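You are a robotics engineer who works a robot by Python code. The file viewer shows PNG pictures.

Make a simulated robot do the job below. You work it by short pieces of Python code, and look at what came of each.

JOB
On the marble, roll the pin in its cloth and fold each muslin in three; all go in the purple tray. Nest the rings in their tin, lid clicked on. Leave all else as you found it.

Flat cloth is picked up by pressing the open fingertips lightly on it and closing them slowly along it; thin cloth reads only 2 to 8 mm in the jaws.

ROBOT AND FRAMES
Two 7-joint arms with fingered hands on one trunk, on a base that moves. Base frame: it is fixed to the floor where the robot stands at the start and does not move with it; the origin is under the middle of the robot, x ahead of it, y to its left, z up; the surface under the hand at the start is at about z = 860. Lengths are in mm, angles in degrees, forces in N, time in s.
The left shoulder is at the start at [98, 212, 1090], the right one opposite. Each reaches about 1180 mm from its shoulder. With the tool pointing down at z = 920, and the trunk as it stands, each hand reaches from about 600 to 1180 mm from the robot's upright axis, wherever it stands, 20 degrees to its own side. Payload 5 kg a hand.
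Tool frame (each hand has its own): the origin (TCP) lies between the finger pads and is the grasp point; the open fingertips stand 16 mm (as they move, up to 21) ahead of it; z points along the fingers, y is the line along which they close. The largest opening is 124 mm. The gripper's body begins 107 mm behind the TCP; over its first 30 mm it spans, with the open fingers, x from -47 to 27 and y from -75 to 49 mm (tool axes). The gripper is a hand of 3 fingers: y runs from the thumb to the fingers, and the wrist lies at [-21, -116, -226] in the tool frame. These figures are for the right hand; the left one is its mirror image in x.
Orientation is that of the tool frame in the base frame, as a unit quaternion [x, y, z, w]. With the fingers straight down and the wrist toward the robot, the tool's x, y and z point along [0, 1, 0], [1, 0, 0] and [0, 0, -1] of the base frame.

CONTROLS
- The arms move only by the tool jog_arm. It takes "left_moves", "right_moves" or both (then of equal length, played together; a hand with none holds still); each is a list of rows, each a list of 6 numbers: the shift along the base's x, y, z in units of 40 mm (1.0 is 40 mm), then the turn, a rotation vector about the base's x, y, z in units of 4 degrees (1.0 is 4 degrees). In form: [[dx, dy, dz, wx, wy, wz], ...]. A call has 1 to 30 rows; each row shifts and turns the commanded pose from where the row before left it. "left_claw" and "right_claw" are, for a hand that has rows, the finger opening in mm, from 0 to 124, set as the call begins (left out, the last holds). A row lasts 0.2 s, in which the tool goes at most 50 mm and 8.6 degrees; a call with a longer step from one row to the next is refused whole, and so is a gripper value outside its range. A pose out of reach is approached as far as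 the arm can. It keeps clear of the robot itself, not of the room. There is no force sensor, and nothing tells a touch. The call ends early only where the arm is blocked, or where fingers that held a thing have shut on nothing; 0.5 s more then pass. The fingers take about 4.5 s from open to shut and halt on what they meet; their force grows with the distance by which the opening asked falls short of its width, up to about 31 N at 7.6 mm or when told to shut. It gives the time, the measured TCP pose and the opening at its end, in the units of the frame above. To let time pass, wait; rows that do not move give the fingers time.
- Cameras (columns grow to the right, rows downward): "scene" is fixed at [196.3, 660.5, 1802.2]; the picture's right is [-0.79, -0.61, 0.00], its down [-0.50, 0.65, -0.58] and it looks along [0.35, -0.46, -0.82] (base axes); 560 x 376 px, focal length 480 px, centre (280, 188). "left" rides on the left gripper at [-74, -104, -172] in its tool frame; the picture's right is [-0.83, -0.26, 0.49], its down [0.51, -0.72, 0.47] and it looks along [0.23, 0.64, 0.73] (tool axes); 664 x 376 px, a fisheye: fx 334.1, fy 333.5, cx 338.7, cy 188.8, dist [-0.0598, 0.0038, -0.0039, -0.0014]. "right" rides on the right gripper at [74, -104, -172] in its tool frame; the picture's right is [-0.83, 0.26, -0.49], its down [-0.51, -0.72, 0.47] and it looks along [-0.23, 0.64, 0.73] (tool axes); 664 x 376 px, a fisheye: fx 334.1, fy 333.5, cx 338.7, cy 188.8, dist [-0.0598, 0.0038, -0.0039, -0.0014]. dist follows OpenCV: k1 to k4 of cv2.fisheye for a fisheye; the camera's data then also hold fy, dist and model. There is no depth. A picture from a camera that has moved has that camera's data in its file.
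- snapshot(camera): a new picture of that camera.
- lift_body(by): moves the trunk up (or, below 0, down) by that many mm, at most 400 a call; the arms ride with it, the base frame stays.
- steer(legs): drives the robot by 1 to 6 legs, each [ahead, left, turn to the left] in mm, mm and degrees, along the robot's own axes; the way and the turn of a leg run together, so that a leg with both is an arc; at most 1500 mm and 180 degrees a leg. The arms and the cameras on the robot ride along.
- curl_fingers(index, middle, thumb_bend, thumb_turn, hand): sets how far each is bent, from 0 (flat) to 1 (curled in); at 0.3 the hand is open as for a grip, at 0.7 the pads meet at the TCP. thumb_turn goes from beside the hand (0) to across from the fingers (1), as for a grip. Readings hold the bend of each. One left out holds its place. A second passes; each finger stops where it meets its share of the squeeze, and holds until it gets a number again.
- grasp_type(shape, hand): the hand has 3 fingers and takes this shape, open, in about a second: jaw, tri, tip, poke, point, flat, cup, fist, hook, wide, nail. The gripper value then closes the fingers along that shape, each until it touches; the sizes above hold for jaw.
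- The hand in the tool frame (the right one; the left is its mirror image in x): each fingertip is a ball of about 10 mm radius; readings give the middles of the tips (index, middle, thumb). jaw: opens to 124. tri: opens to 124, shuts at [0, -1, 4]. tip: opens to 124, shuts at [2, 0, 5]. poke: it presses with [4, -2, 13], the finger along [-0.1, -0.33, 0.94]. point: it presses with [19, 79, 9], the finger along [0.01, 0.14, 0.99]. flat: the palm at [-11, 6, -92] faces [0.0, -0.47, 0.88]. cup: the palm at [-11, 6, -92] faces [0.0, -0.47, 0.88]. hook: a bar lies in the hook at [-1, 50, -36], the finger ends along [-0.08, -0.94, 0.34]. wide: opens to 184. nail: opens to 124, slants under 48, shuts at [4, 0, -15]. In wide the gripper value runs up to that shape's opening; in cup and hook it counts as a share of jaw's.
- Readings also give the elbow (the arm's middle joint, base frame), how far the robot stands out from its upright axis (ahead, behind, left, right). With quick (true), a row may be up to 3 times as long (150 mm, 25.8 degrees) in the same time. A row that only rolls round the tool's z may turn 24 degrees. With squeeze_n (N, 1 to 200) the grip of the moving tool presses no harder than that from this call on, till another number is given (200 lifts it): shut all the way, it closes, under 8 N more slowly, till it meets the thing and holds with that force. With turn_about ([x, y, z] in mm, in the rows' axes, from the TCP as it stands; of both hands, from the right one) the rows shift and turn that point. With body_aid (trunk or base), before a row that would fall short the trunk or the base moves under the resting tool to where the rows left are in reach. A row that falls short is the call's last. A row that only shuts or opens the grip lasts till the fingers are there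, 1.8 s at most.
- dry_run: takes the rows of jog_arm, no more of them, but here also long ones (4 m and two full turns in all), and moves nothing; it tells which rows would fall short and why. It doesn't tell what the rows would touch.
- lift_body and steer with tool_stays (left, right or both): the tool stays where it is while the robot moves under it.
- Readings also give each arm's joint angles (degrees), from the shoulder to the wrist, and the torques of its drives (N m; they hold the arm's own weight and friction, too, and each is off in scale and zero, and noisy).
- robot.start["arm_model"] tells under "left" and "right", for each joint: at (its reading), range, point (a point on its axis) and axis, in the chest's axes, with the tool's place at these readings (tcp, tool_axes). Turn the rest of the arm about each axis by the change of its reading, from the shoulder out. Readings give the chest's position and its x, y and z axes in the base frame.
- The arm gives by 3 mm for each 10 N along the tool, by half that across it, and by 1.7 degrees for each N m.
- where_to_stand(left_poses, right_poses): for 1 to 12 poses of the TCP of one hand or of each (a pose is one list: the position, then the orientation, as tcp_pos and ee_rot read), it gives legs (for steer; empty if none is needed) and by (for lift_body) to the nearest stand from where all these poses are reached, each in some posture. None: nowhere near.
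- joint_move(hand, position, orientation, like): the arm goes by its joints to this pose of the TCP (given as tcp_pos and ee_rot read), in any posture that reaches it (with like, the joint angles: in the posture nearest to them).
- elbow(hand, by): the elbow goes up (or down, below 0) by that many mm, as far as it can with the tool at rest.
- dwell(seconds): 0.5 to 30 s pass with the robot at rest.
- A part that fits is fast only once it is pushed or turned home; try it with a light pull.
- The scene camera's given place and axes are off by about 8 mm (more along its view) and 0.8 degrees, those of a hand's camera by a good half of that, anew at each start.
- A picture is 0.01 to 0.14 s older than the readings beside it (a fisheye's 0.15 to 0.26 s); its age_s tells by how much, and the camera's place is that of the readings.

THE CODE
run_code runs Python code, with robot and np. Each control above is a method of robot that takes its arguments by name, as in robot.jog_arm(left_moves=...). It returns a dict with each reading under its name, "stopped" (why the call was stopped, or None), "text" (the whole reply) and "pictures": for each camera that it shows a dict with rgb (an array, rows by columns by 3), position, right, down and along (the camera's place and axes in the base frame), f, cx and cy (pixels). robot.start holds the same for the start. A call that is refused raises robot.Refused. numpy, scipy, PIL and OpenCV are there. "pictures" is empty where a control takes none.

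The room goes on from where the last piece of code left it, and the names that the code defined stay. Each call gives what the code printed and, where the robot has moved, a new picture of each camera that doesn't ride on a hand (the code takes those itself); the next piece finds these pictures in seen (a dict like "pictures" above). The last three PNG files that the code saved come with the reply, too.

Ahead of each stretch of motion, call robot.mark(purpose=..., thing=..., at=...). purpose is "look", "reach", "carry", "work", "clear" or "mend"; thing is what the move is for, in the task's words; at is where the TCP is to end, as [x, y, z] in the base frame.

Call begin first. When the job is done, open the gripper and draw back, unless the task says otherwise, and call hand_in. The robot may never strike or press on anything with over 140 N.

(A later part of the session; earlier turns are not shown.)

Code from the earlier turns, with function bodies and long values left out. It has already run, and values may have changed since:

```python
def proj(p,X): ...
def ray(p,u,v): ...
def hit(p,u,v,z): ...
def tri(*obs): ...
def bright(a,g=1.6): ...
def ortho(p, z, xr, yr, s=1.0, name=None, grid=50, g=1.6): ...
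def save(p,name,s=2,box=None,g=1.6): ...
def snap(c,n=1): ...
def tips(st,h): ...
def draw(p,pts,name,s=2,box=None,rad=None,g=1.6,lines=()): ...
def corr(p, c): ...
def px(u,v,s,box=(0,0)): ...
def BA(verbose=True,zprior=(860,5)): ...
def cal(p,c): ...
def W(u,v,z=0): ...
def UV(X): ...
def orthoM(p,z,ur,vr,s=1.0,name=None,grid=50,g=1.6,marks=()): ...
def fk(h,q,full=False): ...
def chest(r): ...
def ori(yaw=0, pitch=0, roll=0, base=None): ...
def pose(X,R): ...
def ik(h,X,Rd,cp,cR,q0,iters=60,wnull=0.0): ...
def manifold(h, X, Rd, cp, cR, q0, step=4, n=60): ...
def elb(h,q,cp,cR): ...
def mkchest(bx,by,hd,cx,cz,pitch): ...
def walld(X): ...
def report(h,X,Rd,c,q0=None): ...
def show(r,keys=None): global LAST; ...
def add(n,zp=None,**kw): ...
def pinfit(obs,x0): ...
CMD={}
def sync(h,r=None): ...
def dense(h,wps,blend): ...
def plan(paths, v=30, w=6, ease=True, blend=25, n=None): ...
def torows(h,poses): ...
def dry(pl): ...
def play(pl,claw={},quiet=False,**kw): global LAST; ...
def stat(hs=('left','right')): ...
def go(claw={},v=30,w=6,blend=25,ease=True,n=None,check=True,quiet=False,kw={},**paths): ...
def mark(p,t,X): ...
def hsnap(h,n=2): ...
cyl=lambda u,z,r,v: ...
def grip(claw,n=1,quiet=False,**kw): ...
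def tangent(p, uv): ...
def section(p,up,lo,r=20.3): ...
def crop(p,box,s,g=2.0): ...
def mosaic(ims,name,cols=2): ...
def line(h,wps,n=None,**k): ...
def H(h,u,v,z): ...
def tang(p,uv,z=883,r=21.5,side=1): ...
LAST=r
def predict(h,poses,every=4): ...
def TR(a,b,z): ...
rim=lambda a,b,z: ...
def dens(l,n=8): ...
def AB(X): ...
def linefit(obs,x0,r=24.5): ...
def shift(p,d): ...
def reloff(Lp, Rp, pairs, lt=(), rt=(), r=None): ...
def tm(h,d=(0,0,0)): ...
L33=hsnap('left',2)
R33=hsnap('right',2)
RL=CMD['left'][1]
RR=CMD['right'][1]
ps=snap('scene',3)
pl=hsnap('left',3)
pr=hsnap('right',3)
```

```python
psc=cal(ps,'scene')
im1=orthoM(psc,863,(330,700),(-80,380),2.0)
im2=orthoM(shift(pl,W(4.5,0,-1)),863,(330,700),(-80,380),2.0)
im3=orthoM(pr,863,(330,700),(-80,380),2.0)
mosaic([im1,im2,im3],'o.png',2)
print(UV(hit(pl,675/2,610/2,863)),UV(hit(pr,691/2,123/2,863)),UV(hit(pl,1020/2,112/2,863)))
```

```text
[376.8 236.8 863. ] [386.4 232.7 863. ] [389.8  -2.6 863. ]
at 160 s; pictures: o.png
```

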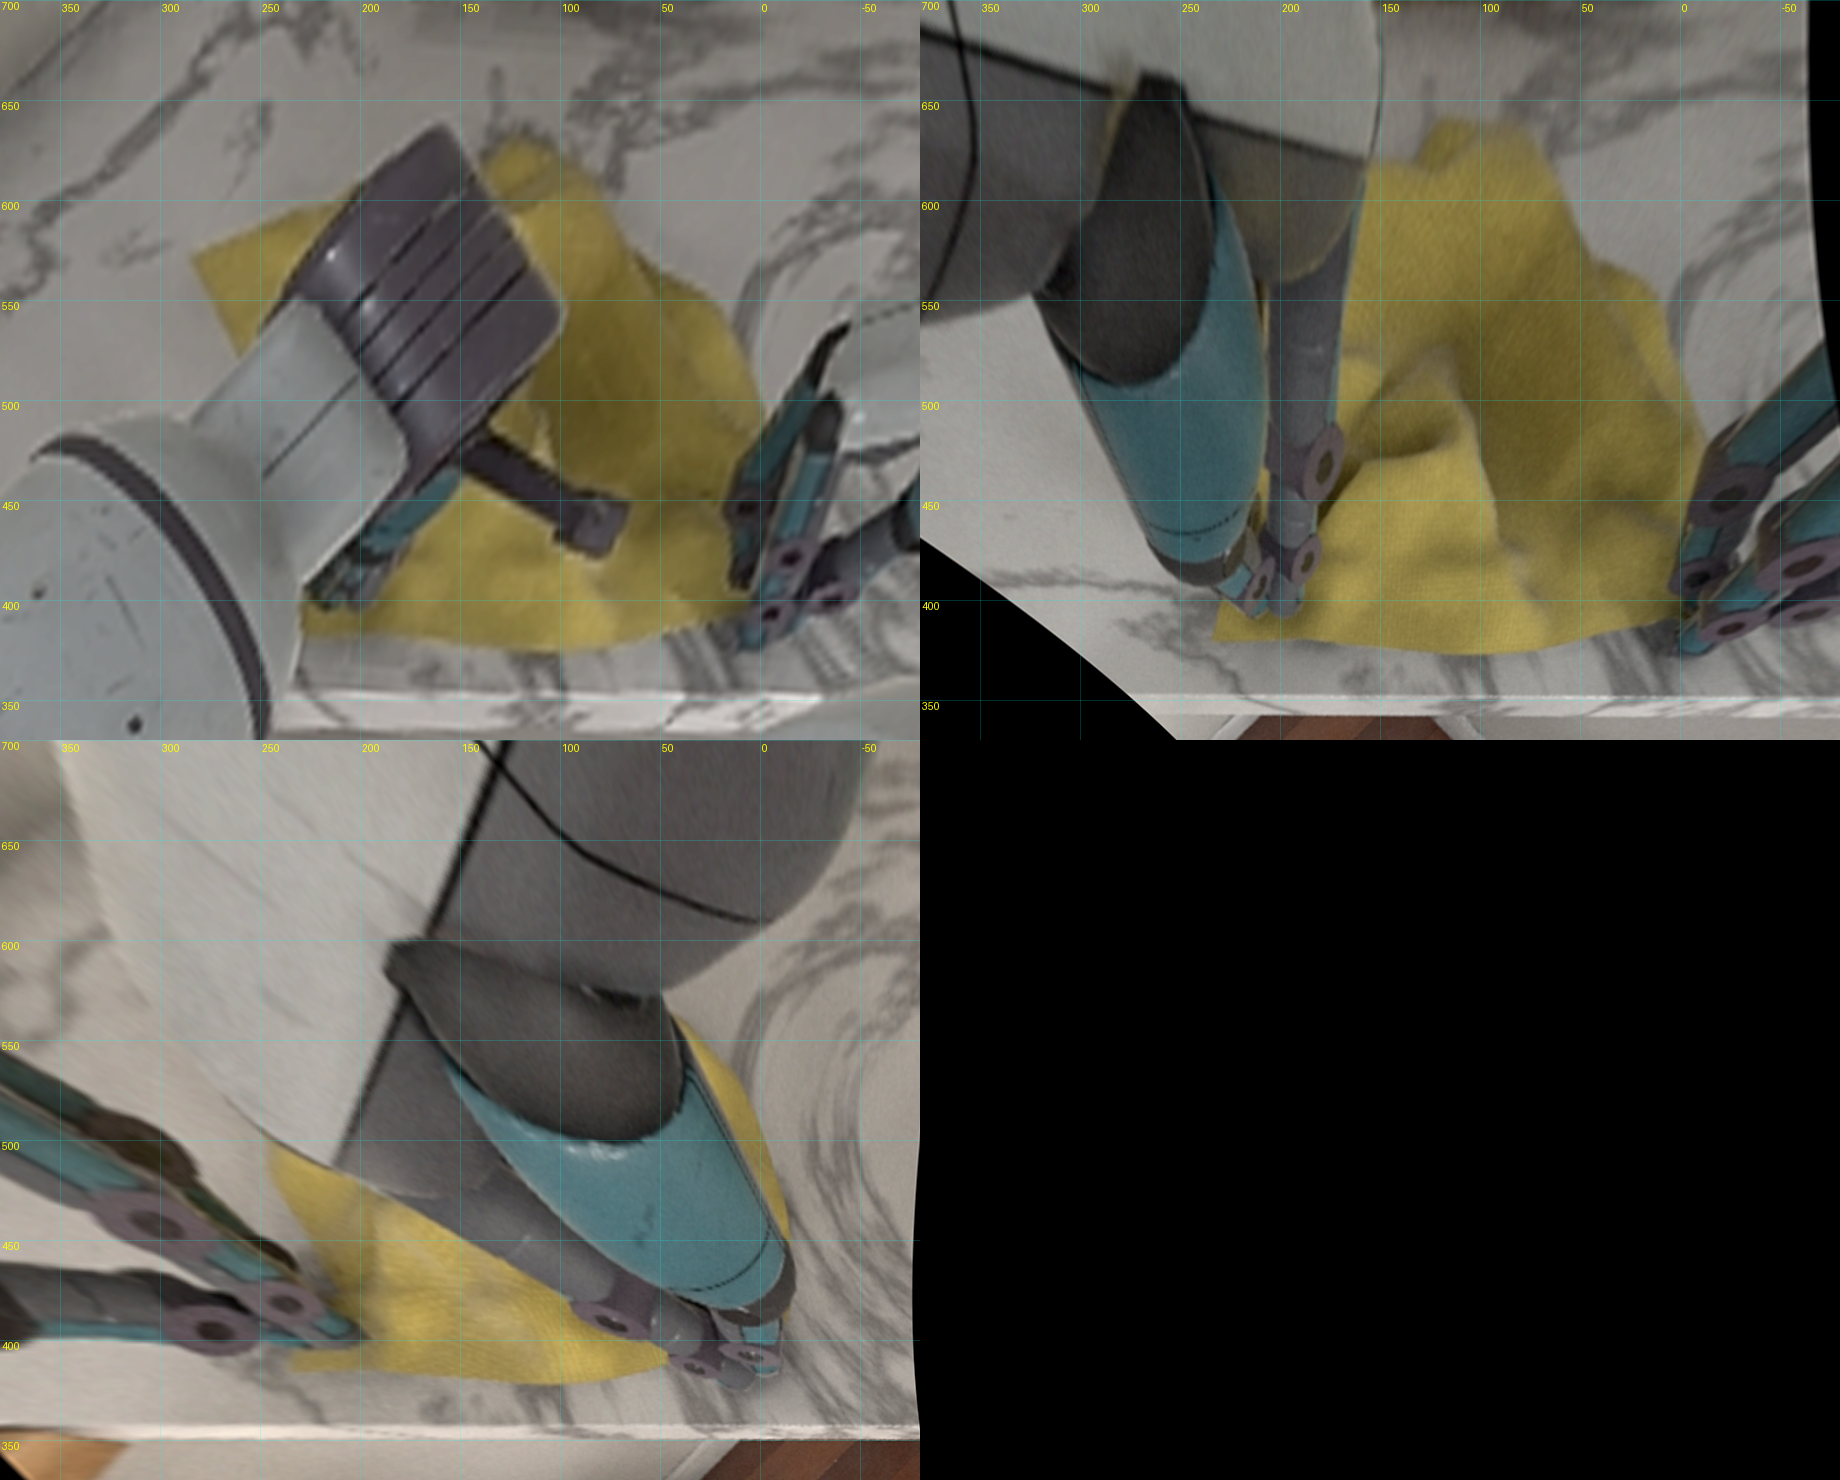

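```python
mark('reach','yellow muslin',W(426,20,877))
RLp=ori(-20); RRp=ori(15)
r=go(left=[(W(394,215,892),RL),(W(405,210,903),ori(-22)),(H('left',420,205,893),RLp)],right=[(W(385,0,892),RR),(W(405,8,903),ori(45,0,2)),(H('right',426,20,893),RRp)],claw={'left':44,'right':44},v=[15,20,20],w=8,blend=10)
ps=snap('scene',3); pl=hsnap('left',3); pr=hsnap('right',3)
save(pl,'l.png',2); save(pr,'r.png',2)
mk=[UV(t) for t in tips(LAST,'left')]+[UV(t) for t in tips(LAST,'right')]
print(np.round(mk))
ml=[UV(t+W(4.5,0,0)) for t in tips(LAST,'left')]+[UV(t) for t in tips(LAST,'right')]
im2=orthoM(shift(pl,W(4.5,0,-1)),863,(330,660),(-80,320),2.3,marks=ml)
im3=orthoM(pr,863,(330,660),(-80,320),2.3,marks=ml)
mosaic([im2,im3],'o.png',2)
```

```text
t162.8 left uvz [417.2 204.8 894.8] err [ 0.7 -0.2  0.8] [-0.1  0.1 -0.1] w 40.9 tips [[-8.8, 31.5, 5.2], [16.2, 31.8, 5.2], [0.4, -33.0, 4.2]] 
    q [ 38.  35. -36. 119.  28. -78.  28.] tq [24.46, 10.95, 10.45, 11.12, -0.55, 1.58, 0.09] elb [ 20. 566. 985.] wall 315
t162.8 right uvz [427.6  20.3 893. ] err [1.6 0.3 0. ] [0.  0.1 0.1] w 41.5 tips [[8.7, 30.5, 5.6], [-14.8, 32.2, 5.0], [-0.1, -32.6, 4.5]] 
    q [ 77.  46. -87. 117.  32. -65.  66.] tq [28.91, 6.36, 17.78, 7.39, -1.2, 0.75, -0.05] elb [ 152. -435. 1183.] wall 176
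[[444. 186. 890.]
 [453. 209. 890.]
 [386. 216. 891.]
 [455.  37. 887.]
 [462.  14. 888.]
 [396.  12. 889.]]
at 163 s; pictures: scene, l.png, r.png, o.png
```

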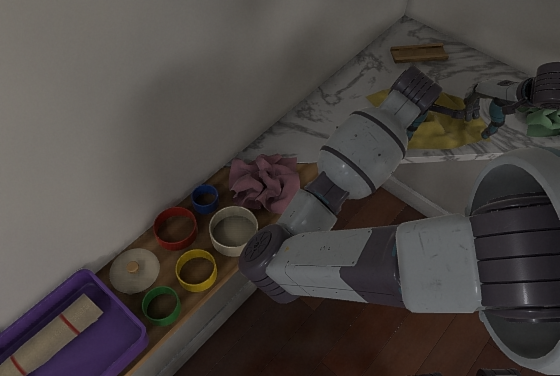

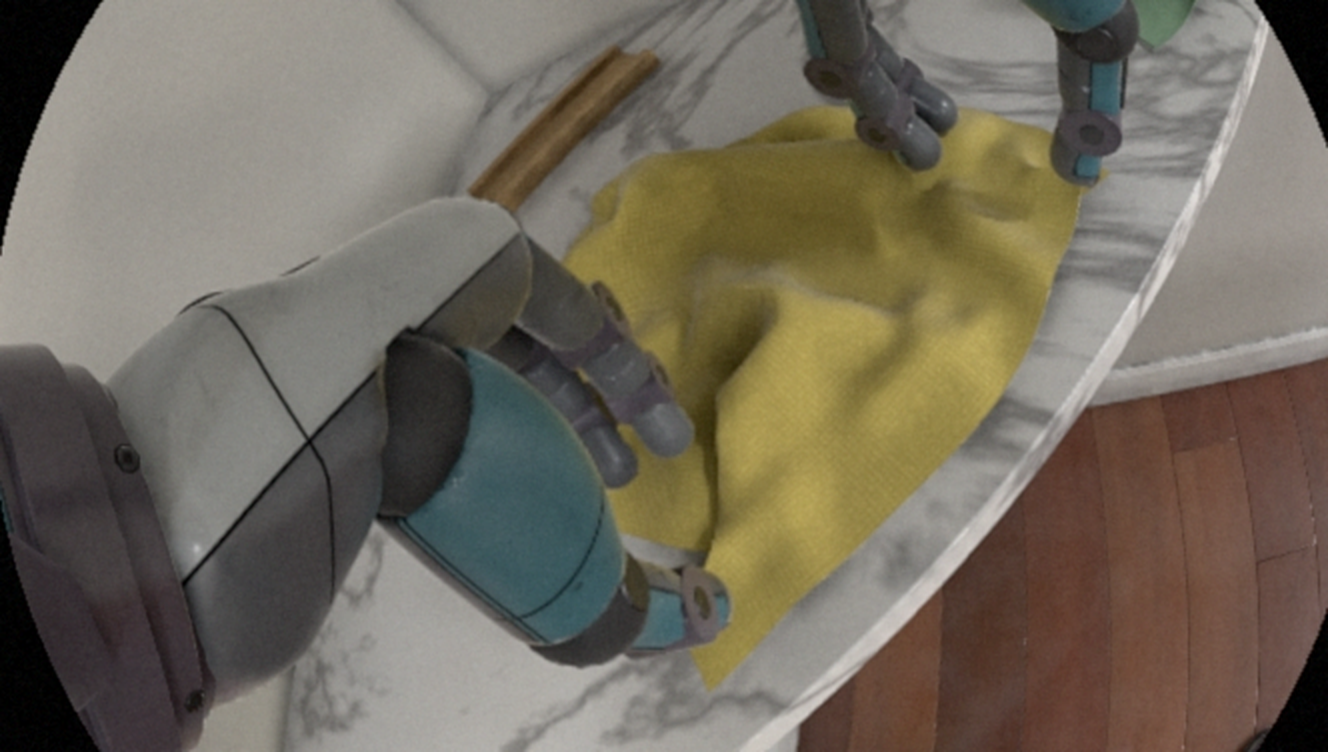

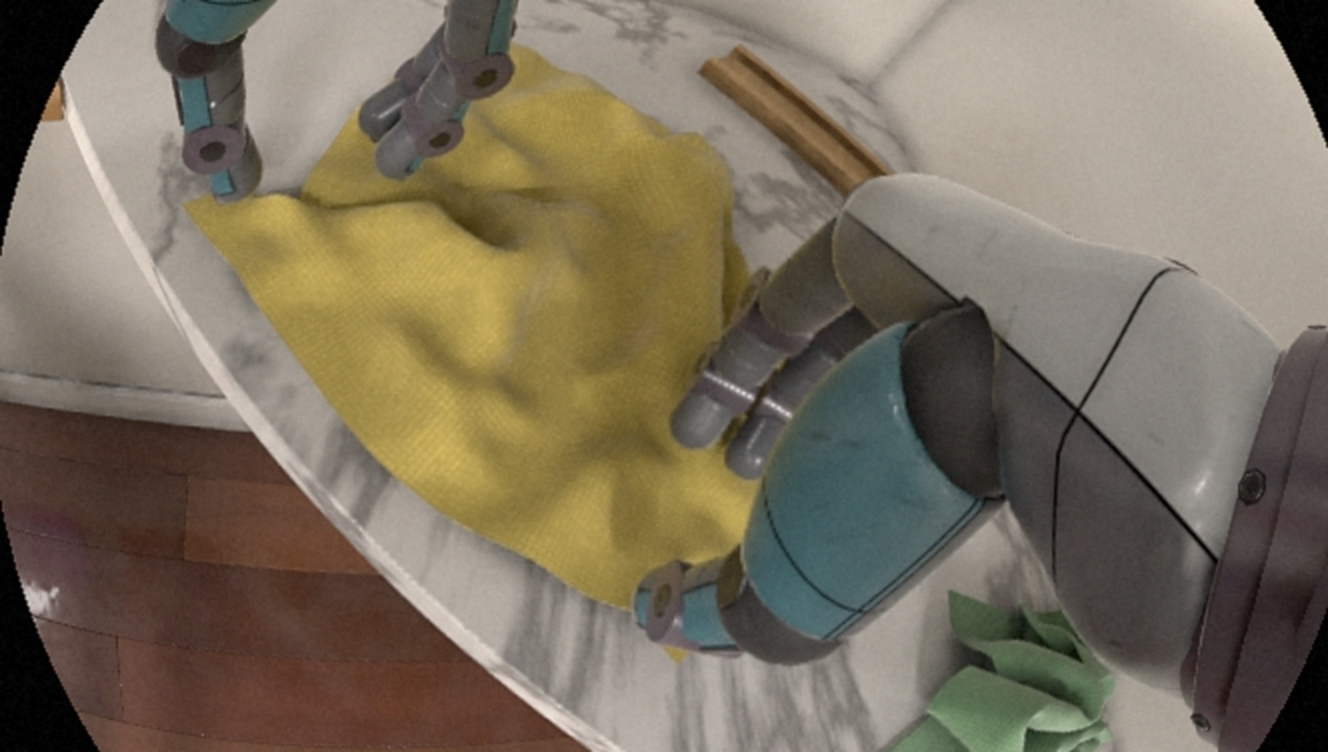

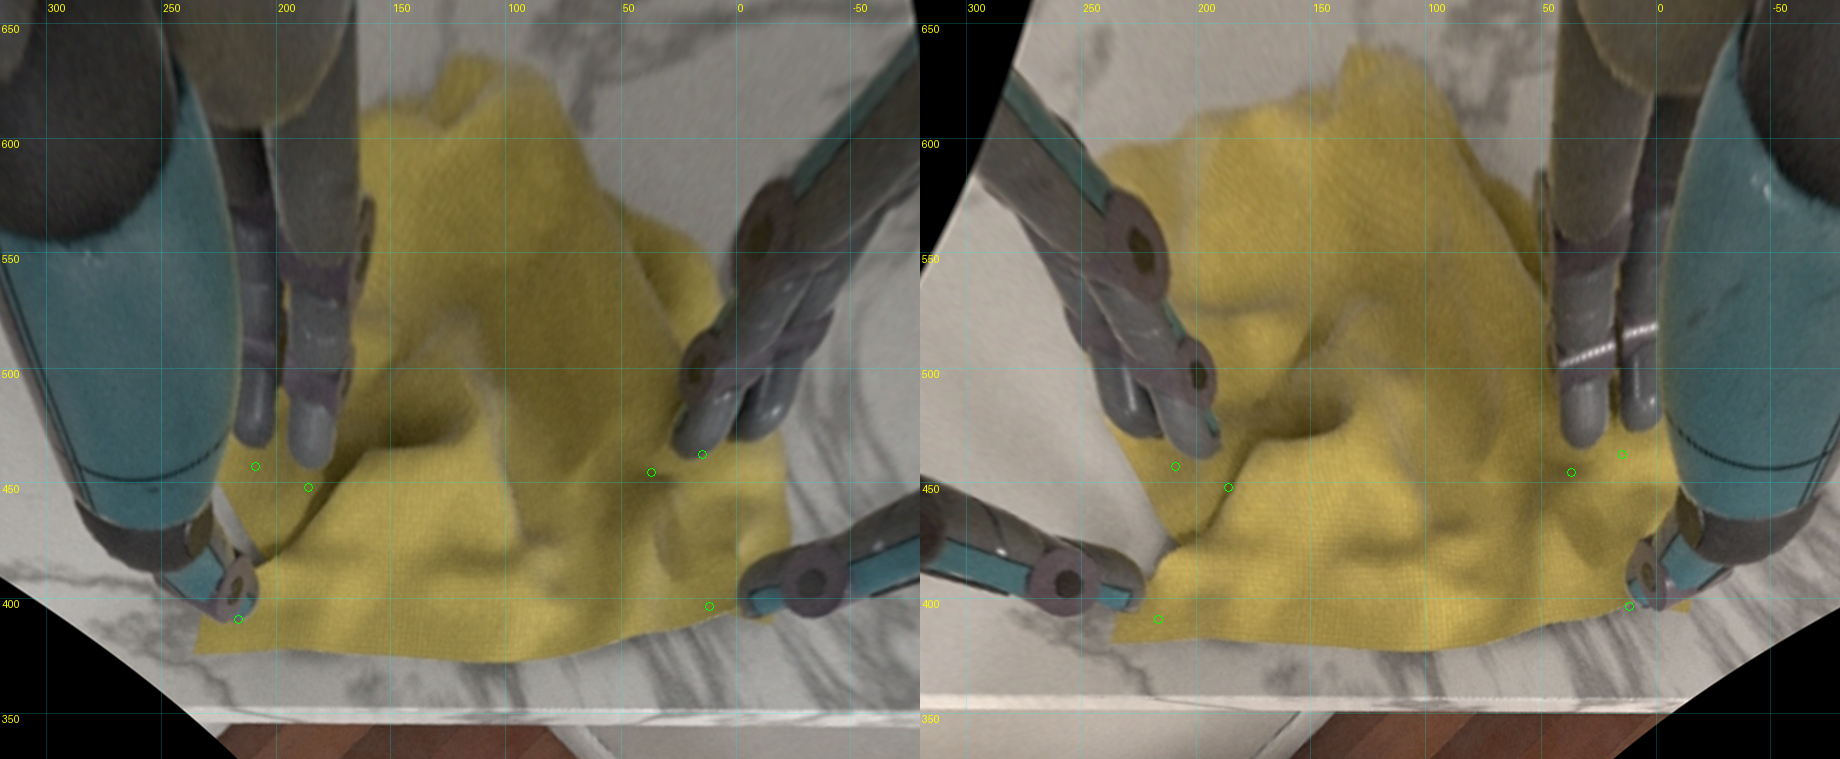

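```python
r=go(left=[(W(413,205,885),RLp),(W(413,205,876.5),RLp)],right=[(W(431,16,885),RRp),(W(431,16,876),RRp)],v=8,blend=0)
r=grip({'left':0,'right':0},n=9,squeeze_n=25)
pl=hsnap('left',3); pr=hsnap('right',3)
save(pl,'l.png',2); save(pr,'r.png',2)
```

```text
t164.1 left uvz [413.8 204.2 880. ] err [ 0.8 -0.8  3.5] [-0.1  0.1 -0.1] w 41.5 tips [[-8.8, 31.5, 5.2], [16.2, 31.8, 5.2], [0.4, -33.0, 4.2]] 
    q [ 36.  35. -37. 118.  27. -77.  28.] tq [21.4, 12.11, 6.21, 8.64, -0.22, 0.67, 0.16] elb [ 14. 566. 982.] wall 321
t164.1 right uvz [433.2  16.5 878.7] err [2.2 0.5 2.7] [ 0.2 -0.3  0.2] w 41.8 tips [[8.7, 30.5, 5.6], [-14.8, 32.2, 5.0], [-0.1, -32.6, 4.5]] 
    q [ 76.  46. -87. 115.  31. -64.  66.] tq [24.61, 7.6, 15.6, 6.14, -0.67, 0.4, -0.13] elb [ 150. -435. 1176.] wall 179
t168.3 left uvz [413.4 203.9 880.1] err [ 0.4 -1.1  3.6] [-0.2 -0.  -0.1] w 0.0 tips [[-9.1, 6.6, 5.4], [15.3, -2.4, 3.4], [1.0, -8.3, 4.4]] 
    q [ 36.  35. -37. 118.  26. -77.  28.] tq [22.66, 12.28, 7.46, 8.4, -0.62, 0.79, 0.18] elb [ 14. 566. 981.] wall 321
t168.3 right uvz [431.8  17.2 879.3] err [0.8 1.2 3.3] [0.2 0.3 0.2] w 0.0 tips [[7.8, 4.7, 5.2], [-15.4, 1.6, 3.9], [-0.9, -11.6, 4.2]] 
    q [ 76.  46. -87. 115.  32. -64.  65.] tq [25.88, 7.68, 15.3, 4.25, -1.23, 0.1, -0.26] elb [ 151. -434. 1177.] wall 179
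at 168 s; pictures: scene, l.png, r.png
```

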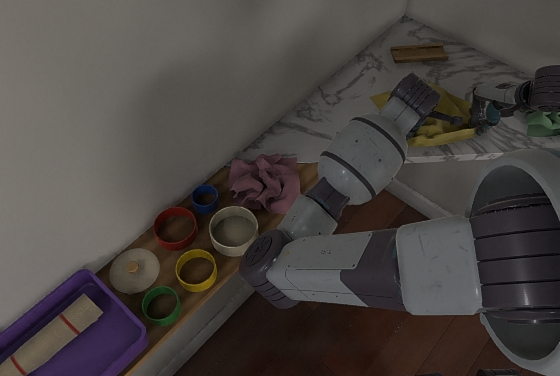

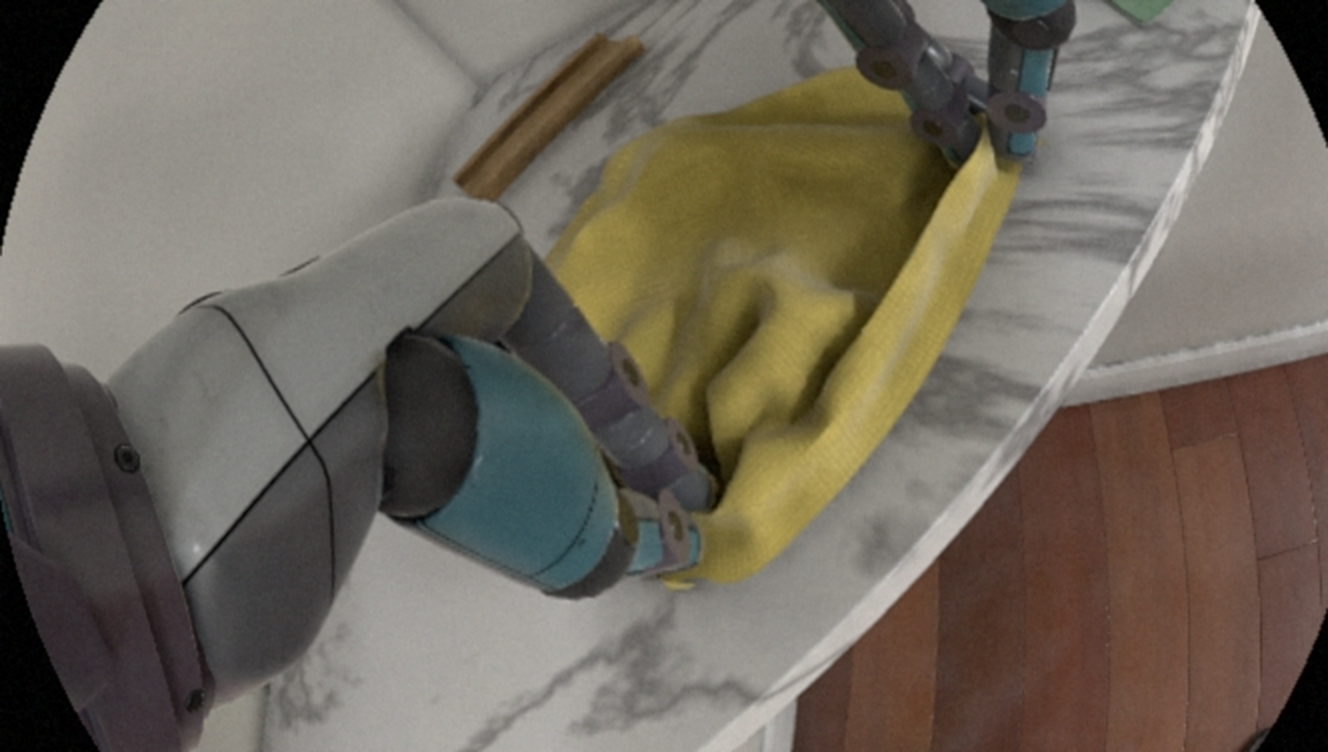

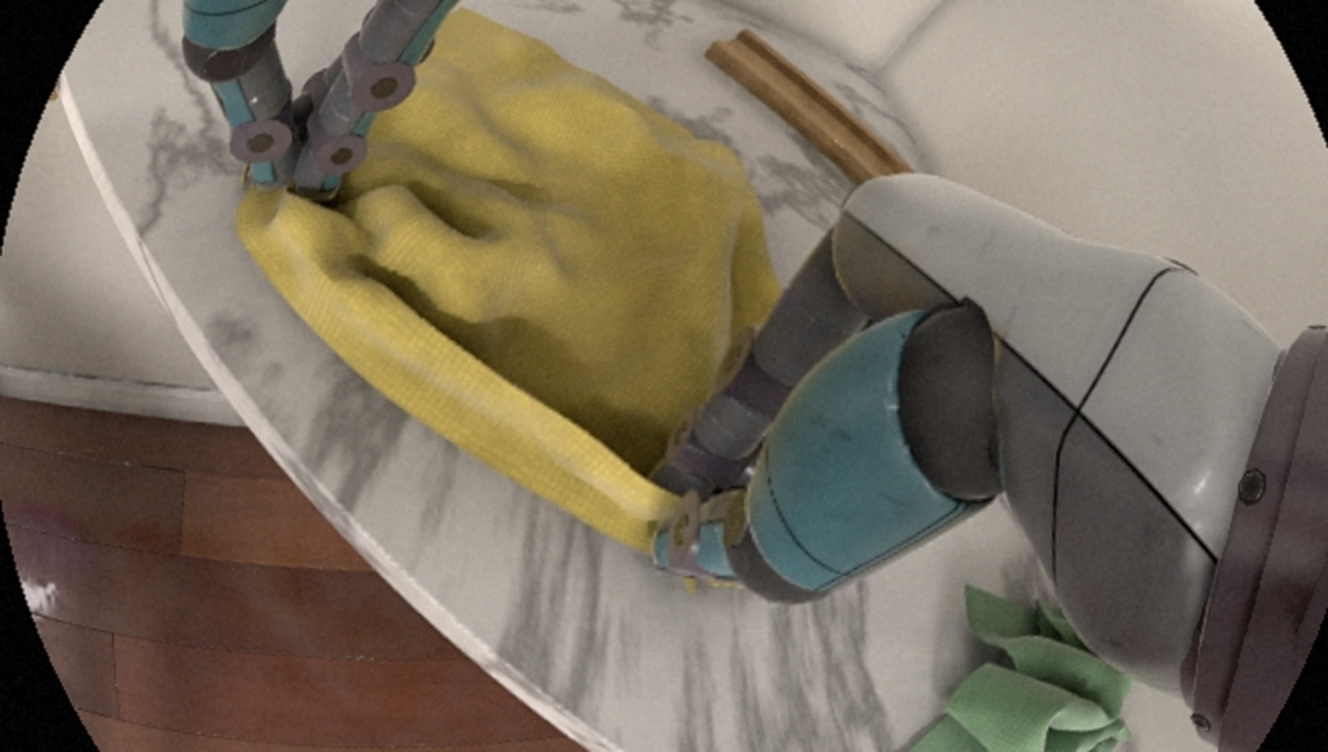

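```python
for (u,z,p) in [(320,1090,0),(320,1090,-15),(330,1080,-25)]:
    P=plan(dict(left=[(W(415,204,920),RLp),(W(400,202,1020),ori(-20,p/2)),(W(u-6,200,z),ori(-20,p))],right=[(W(428,14,920),RRp),(W(406,6,1020),ori(15,p/2)),(W(u,3,z),ori(15,p))]),v=25)
    print(u,z,p,dry(P)[:600])
    predict('left',P['left'],20); predict('right',P['right'],20)
print([ (j['range']) for j in robot.start['arm_model']['left']['joints']] if 'joints' in robot.start['arm_model']['left'] else robot.start['arm_model']['left'].keys())
```

```text
320 1090 0 every row is in reach
left fingertips at the last pose, as now bent (base frame): [[353.0, -112.0, 1084.0], [372.0, -95.0, 1087.0], [358.0, -95.0, 1086.0]]
right fingertips at the last pose, as now bent (base frame): [[225.0, -234.0, 1084.0], [209.0, -251.0, 1085.0], [206.0, -232.0, 1085.0]]
0 tcp [ 428. -173.  888.] e 0.0 q [ 37.  35. -37. 119.  27. -78.  28.] elb [434. 365. 984.] wall 319
11 tcp [ 358. -102. 1090.] e 0.0 q [  48.   36.  -30.  140.   40. -105.   38.] elb [ 481.  318. 1029.] wall 269
0 tcp [ 297. -311.  888.] e 0.0 q [ 77.  46. -87. 116.  32. -64.  65.] elb [-227. -401. 1181.] wall 178
11 tcp [ 215. -237. 1090.] e 0.0 q [ 90.  54. -79. 140.  49. -83.  70.] elb [-271. -420. 1273.] wall 157
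320 1090 -15 every row is in reach
left fingertips at the last pose, as now bent (base frame): [[352.0, -110.0, 1083.0], [372.0, -95.0, 1088.0], [357.0, -94.0, 1089.0]]
right fingertips at the last pose, as now bent (base frame): [[224.0, -233.0, 1083.0], [208.0, -251.0, 1085.0], [205.0, -232.0, 1089.0]]
0 tcp [ 428. -173.  888.] e 0.0 q [ 37.  35. -37. 119.  27. -78.  28.] elb [434. 365. 984.] wall 319
11 tcp [ 358. -102. 1090.] e 0.0 q [  57.   34.  -35.  132.   52. -115.   42.] elb [ 504.  270. 1062.] wall 244
0 tcp [ 297. -311.  888.] e 0.0 q [ 77.  46. -87. 116.  32. -64.  65.] elb [-227. -401. 1181.] wall 178
11 tcp [ 215. -237. 1090.] e 0.0 q [ 93.  50. -79. 131.  66. -87.  64.] elb [-233. -426. 1287.] wall 153
330 1080 -25 every row is in reach
left fingertips at the last pose, as now bent (base frame): [[358.0, -116.0, 1072.0], [378.0, -102.0, 1079.0], [364.0, -101.0, 1080.0]]
right fingertips at the last pose, as now bent (base frame): [[229.0, -240.0, 1073.0], [214.0, -258.0, 1075.0], [212.0, -240.0, 1081.0]]
0 tcp [ 428. -173.  889.] e 0.0 q [ 37.  35. -37. 119.  27. -78.  28.] elb [434. 365. 984.] wall 319
10 tcp [ 365. -109. 1080.] e 0.0 q [  64.   35.  -43.  124.   61. -115.   45.] elb [ 528.  256. 1101.] wall 219
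0 tcp [ 297. -311.  888.] e 0.0 q [ 77.  46. -87. 116.  32. -64.  65.] elb [-227. -401. 1181.] wall 178
10 tcp [ 222. -245. 1080.] e 0.0 q [ 94.  46. -80. 123.  75. -90.  60.] elb [-205. -428. 1287.] wall 153
dict_keys(['at', 'range', 'point', 'axis', 'slides', 'tcp', 'tool_axes'])
at 168 s; pictures: scene
```

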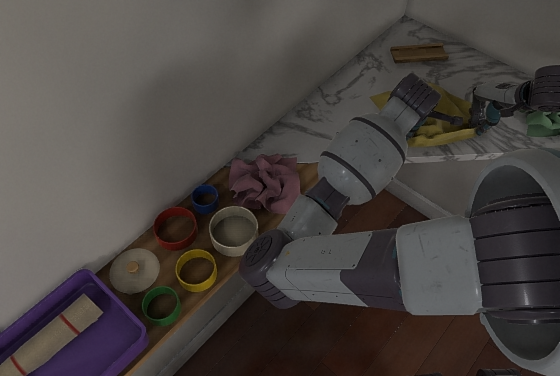

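```python
mark('work','yellow muslin',W(330,3,1090))
r=go(left=[(W(414,204,900),RLp),(W(412,204,950),RLp)],right=[(W(428,15,900),RRp),(W(420,10,950),RRp)],v=[12,22])
pl=hsnap('left',3); pr=hsnap('right',3)
save(pl,'l.png',2); save(pr,'r.png',2)
```

```text
t170.0 left uvz [413.1 204.  950.4] err [1.1 0.  0.4] [-0.1 -0.1 -0.1] w 0.0 tips [[-9.1, 6.6, 5.4], [15.3, -2.4, 3.4], [1.0, -8.3, 4.4]] 
    q [ 41.  36. -35. 123.  31. -84.  29.] tq [28.06, 11.23, 8.95, 10.32, -0.42, 1.31, 0.14] elb [  44.  570. 1000.] wall 296
t170.0 right uvz [421.8  10.1 950.1] err [1.8 0.1 0.1] [ 0.1 -0.   0.1] w 0.0 tips [[7.8, 4.7, 5.2], [-15.4, 1.6, 3.9], [-0.9, -11.6, 4.2]] 
    q [ 81.  49. -86. 121.  37. -68.  65.] tq [28.59, 5.66, 18.35, 6.51, -1.04, 0.64, -0.11] elb [ 150. -451. 1212.] wall 167
at 171 s; pictures: scene, l.png, r.png
```

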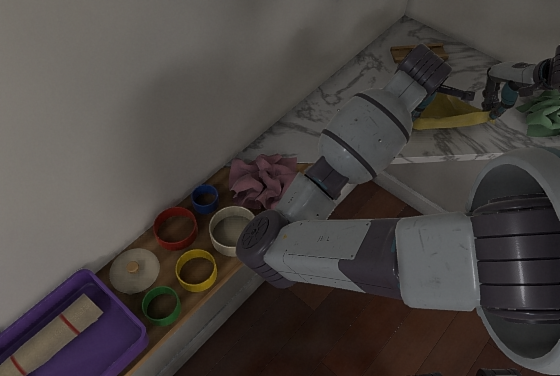

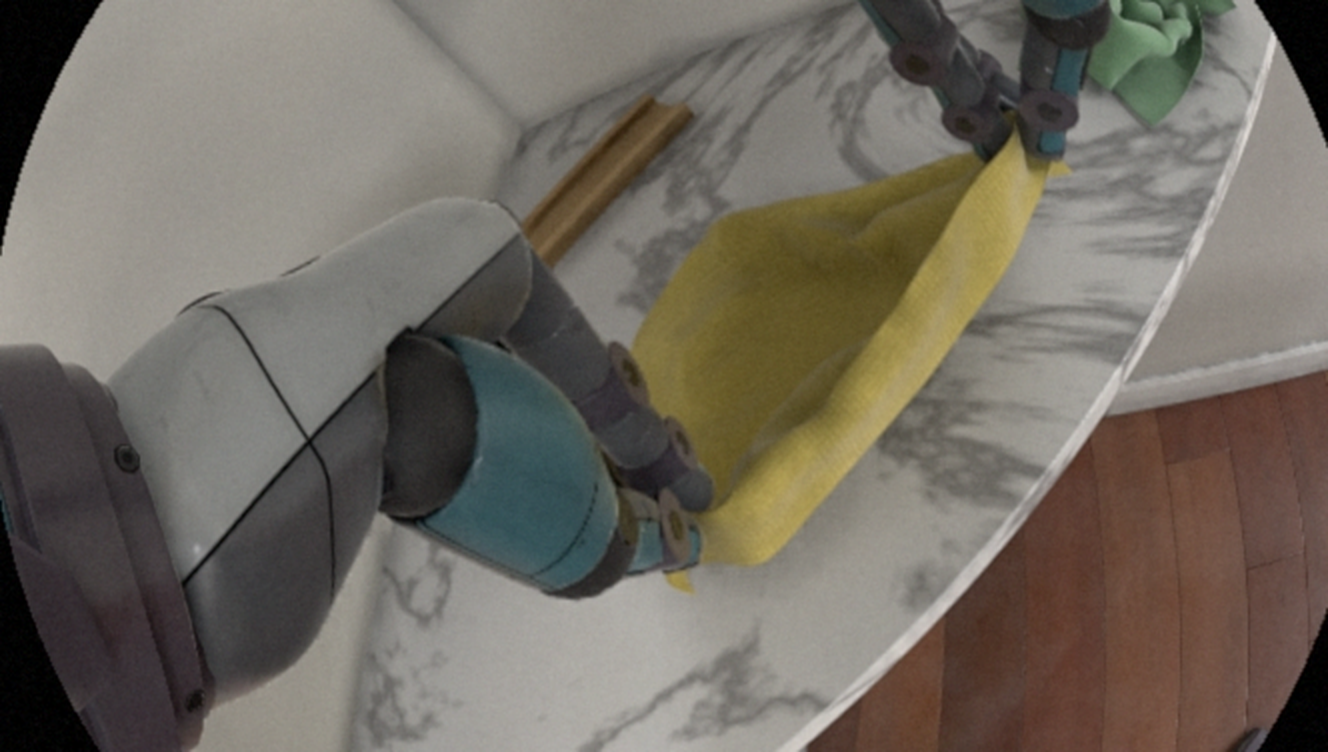

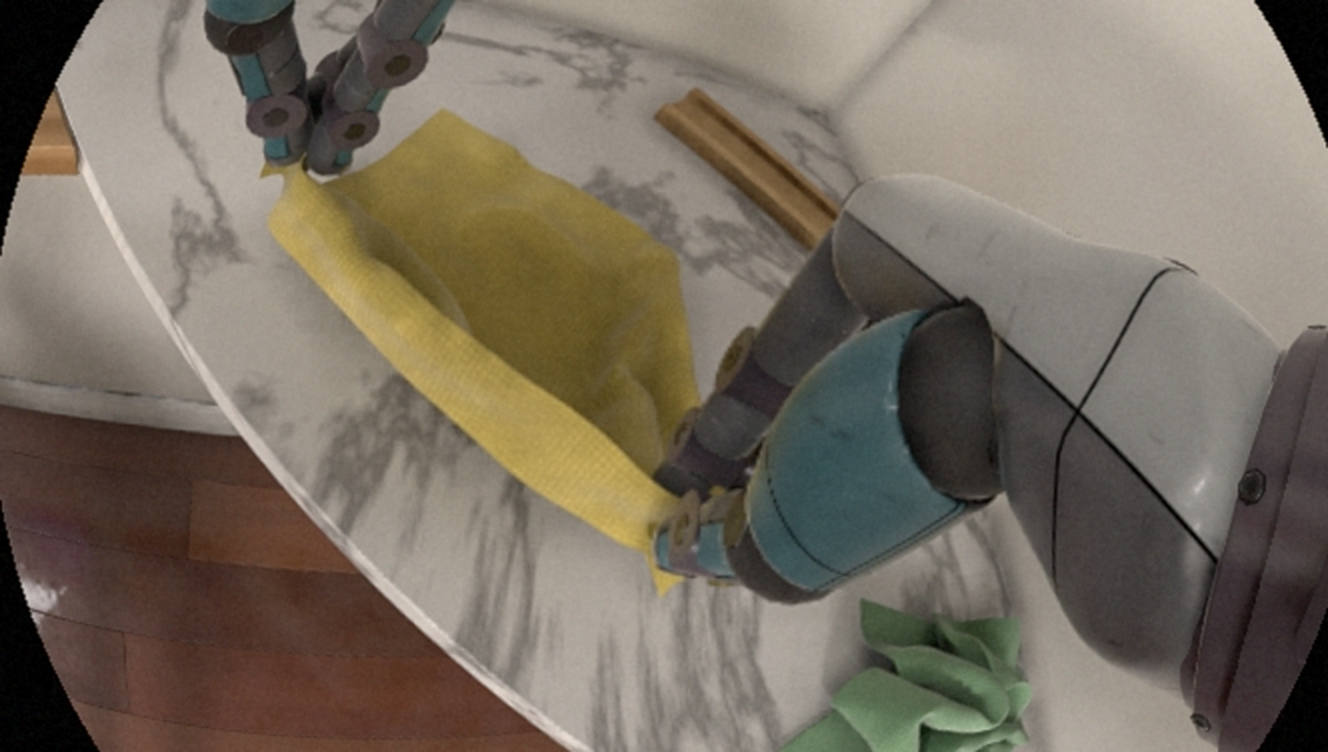

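```python
r=go(left=[(W(395,203,1040),RLp),(W(326,202,1095),RLp)],right=[(W(402,5,1040),RRp),(W(333,0,1095),RRp)],v=28)
ps=snap('scene',3); pl=hsnap('left',3); pr=hsnap('right',3)
save(ps,'s.png',4,box=(280,0,560,200))
save(pl,'l.png',2); save(pr,'r.png',2)
```

```text
t174.5 left uvz [ 327.6  201.3 1095.3] err [ 1.6 -0.7  0.3] [ 0.1 -0.1 -0.1] w 0.0 tips [[-9.1, 6.6, 5.4], [15.3, -2.4, 3.4], [1.0, -8.3, 4.4]] 
    q [  51.   38.  -33.  139.   42. -103.   40.] tq [26.19, 9.87, 9.25, 4.09, -0.64, 1.24, 0.42] elb [  94.  590. 1054.] wall 247
t174.5 right uvz [3.3490e+02 6.0000e-01 1.0945e+03] err [ 1.9  0.6 -0.5] [0.2 0.1 0.1] w 0.0 tips [[7.8, 4.7, 5.2], [-15.4, 1.6, 3.9], [-0.9, -11.6, 4.2]] 
    q [ 91.  54. -79. 138.  50. -81.  68.] tq [25.13, 4.1, 16.85, 2.55, -1.14, 0.68, -0.07] elb [ 136. -482. 1280.] wall 155
at 176 s; pictures: scene, s.png, l.png, r.png
```

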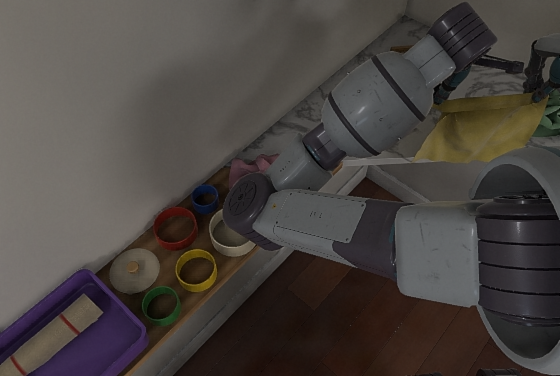

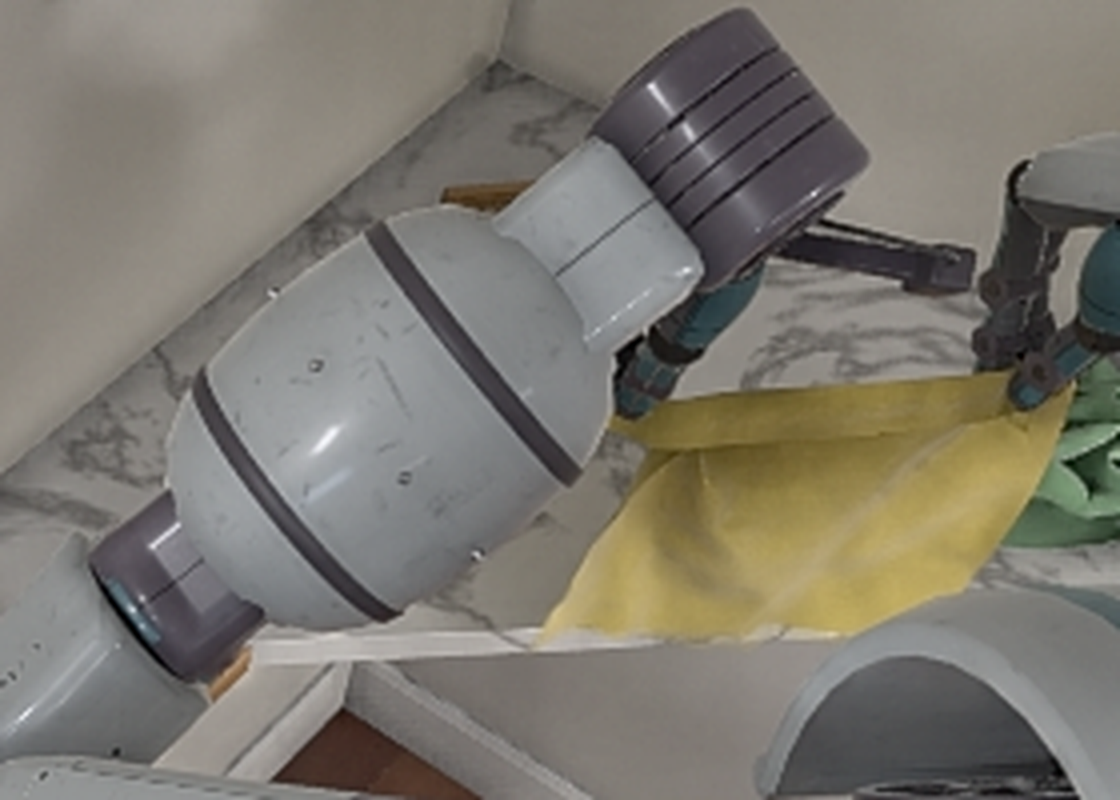

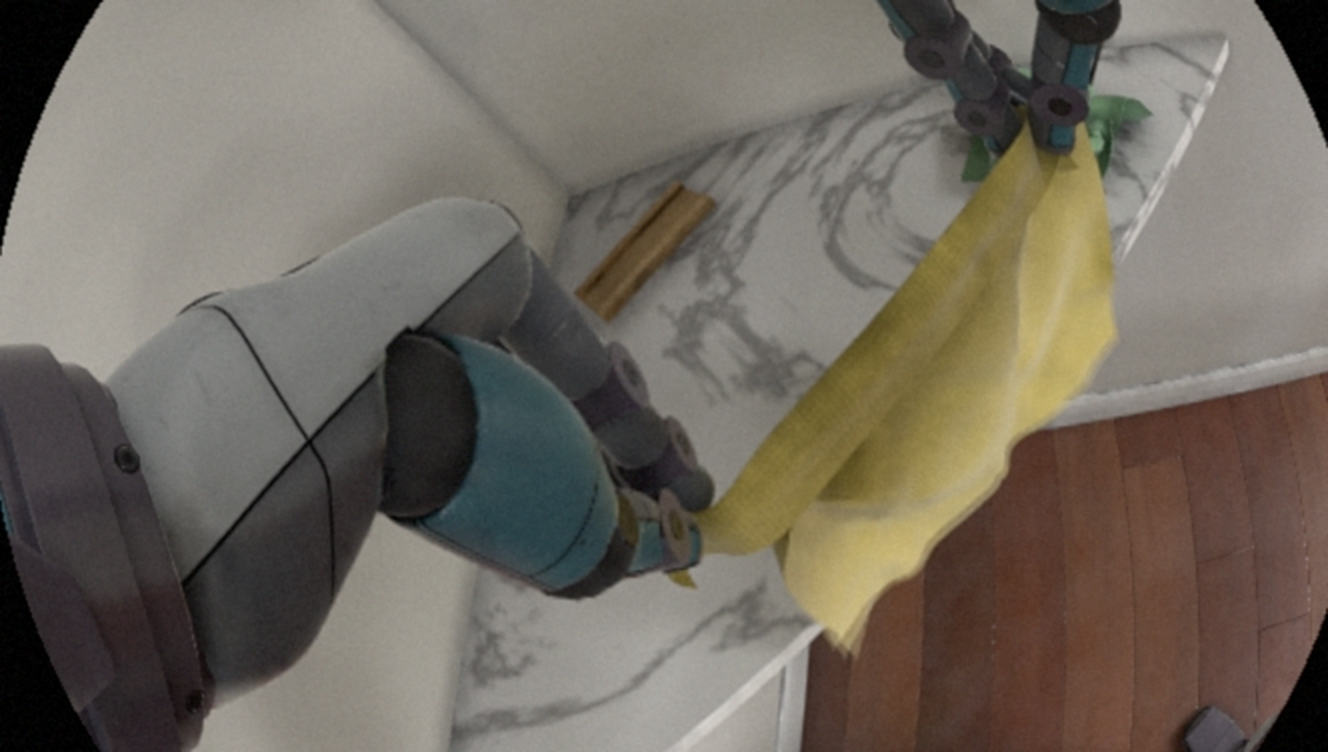

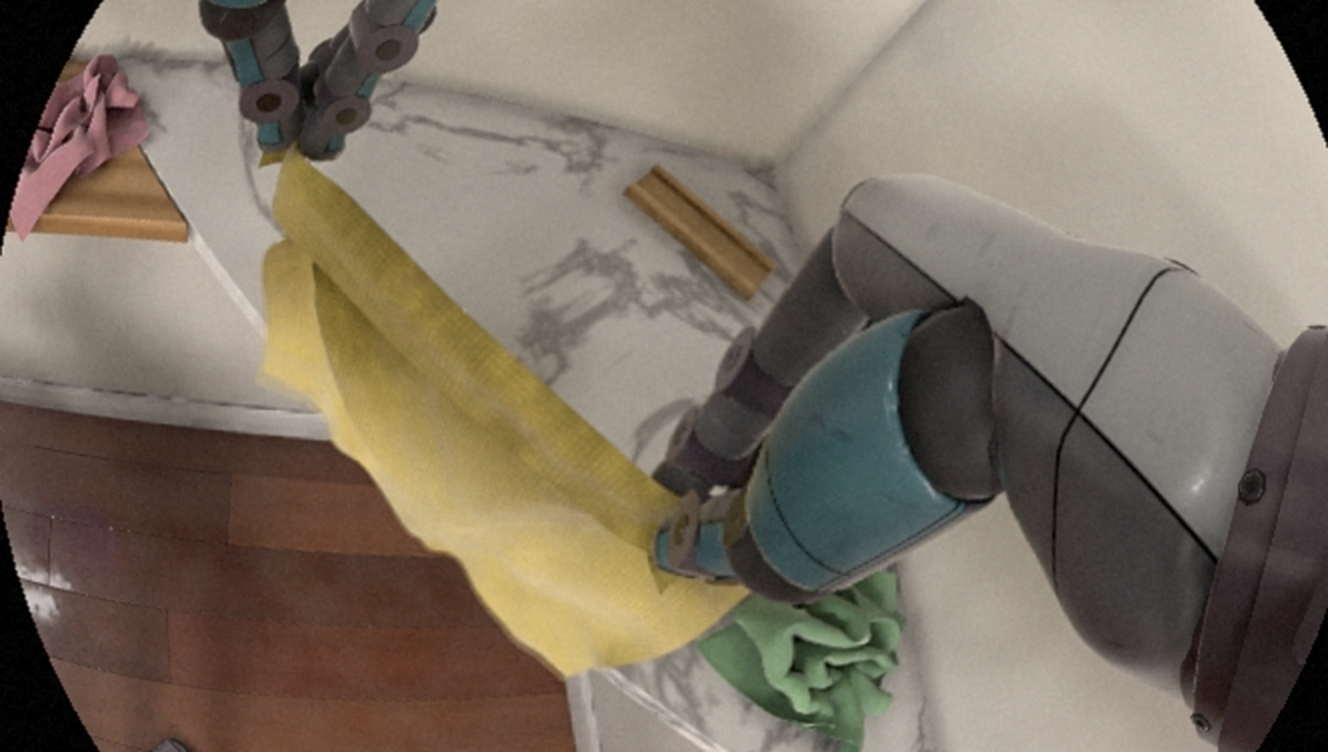

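```python
pls=shift(pl,W(7,0,-1))
def T2(a,b,pl_=None,pr_=None):
    o=tri((pl_ or pls,a[0]/2,a[1]/2),(pr_ or pr,b[0]/2,b[1]/2))
    return o
for a,b in [((850,655),(260,383)),((1117,338),(567,677)),((695,588),(260,166)),((1078,166),(662,592))]:
    o=T2(a,b); print(o, UV(o[0]) if isinstance(o,tuple) else UV(o))
```

```text
(array([367. , -96.2, 885.2]), array([4., 4.])) [315.8 210.3 885.2]
(array([ 174.4, -261.9,  898. ]), array([7.7, 7.7])) [311.6 -43.7 898. ]
(array([ 371.9, -100.7, 1066.2]), array([2.7, 2.7])) [ 322.4  211.  1066.2]
(array([ 198.7, -245. , 1066. ]), array([2.5, 2.5])) [ 315.1  -14.3 1066. ]
at 176 s; pictures: none, as the robot has not moved
```

```python
mark('work','yellow muslin',W(585,10,902))
def LR(u,z,vl=212,vr=10,p=0,du=-7): return (W(u+du,vl,z),ori(-20,p)),(W(u,vr,z),ori(15,p))
wp=[LR(340,1010,206,4),LR(385,945,210,8),LR(470,915),LR(585,902)]
r=go(left=[w[0] for w in wp],right=[w[1] for w in wp],v=[30,30,26,22],blend=25)
ps=snap('scene',3); pl=hsnap('left',3); pr=hsnap('right',3)
save(pl,'l.png',2); save(pr,'r.png',2)
def views(ur=(330,680),vr=(-90,310),s=2.3,z=863,dl=(7,0,-1),name='o.png',scene=False,marks=True):
    ml=([UV(t+W(*dl)) for t in tips(LAST,'left')]+[UV(t) for t in tips(LAST,'right')]) if marks else []
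    ims=[orthoM(shift(pl,W(*dl)),z,ur,vr,s,marks=ml),orthoM(pr,z,ur,vr,s,marks=ml)]
    if scene: ims.append(orthoM(cal(ps,'scene'),z,ur,vr,s,marks=ml))
    mosaic(ims,name,2)
views(scene=True)
```

```text
t179.8 left uvz [579.4 211.8 903.1] err [ 1.4 -0.2  1.1] [ 0.   0.  -0.1] w 0.0 tips [[-9.1, 6.6, 5.4], [15.3, -2.4, 3.4], [1.0, -8.3, 4.4]] 
    q [ 53.  29. -40.  94.  35. -71.  19.] tq [35.22, 8.41, 12.04, 10.52, -0.13, 1.32, 0.18] elb [ 127.  521. 1028.] wall 272
t179.8 right uvz [586.4  10.  902.1] err [1.4 0.  0.1] [0.  0.1 0.2] w 0.0 tips [[7.8, 4.7, 5.2], [-15.4, 1.6, 3.9], [-0.9, -11.6, 4.2]] 
    q [ 83.  38. -86.  93.  44. -55.  52.] tq [36.66, 5.61, 20.0, 5.59, -0.94, 1.0, -0.07] elb [ 208. -382. 1203.] wall 175
at 180 s; pictures: scene, l.png, r.png, o.png
```

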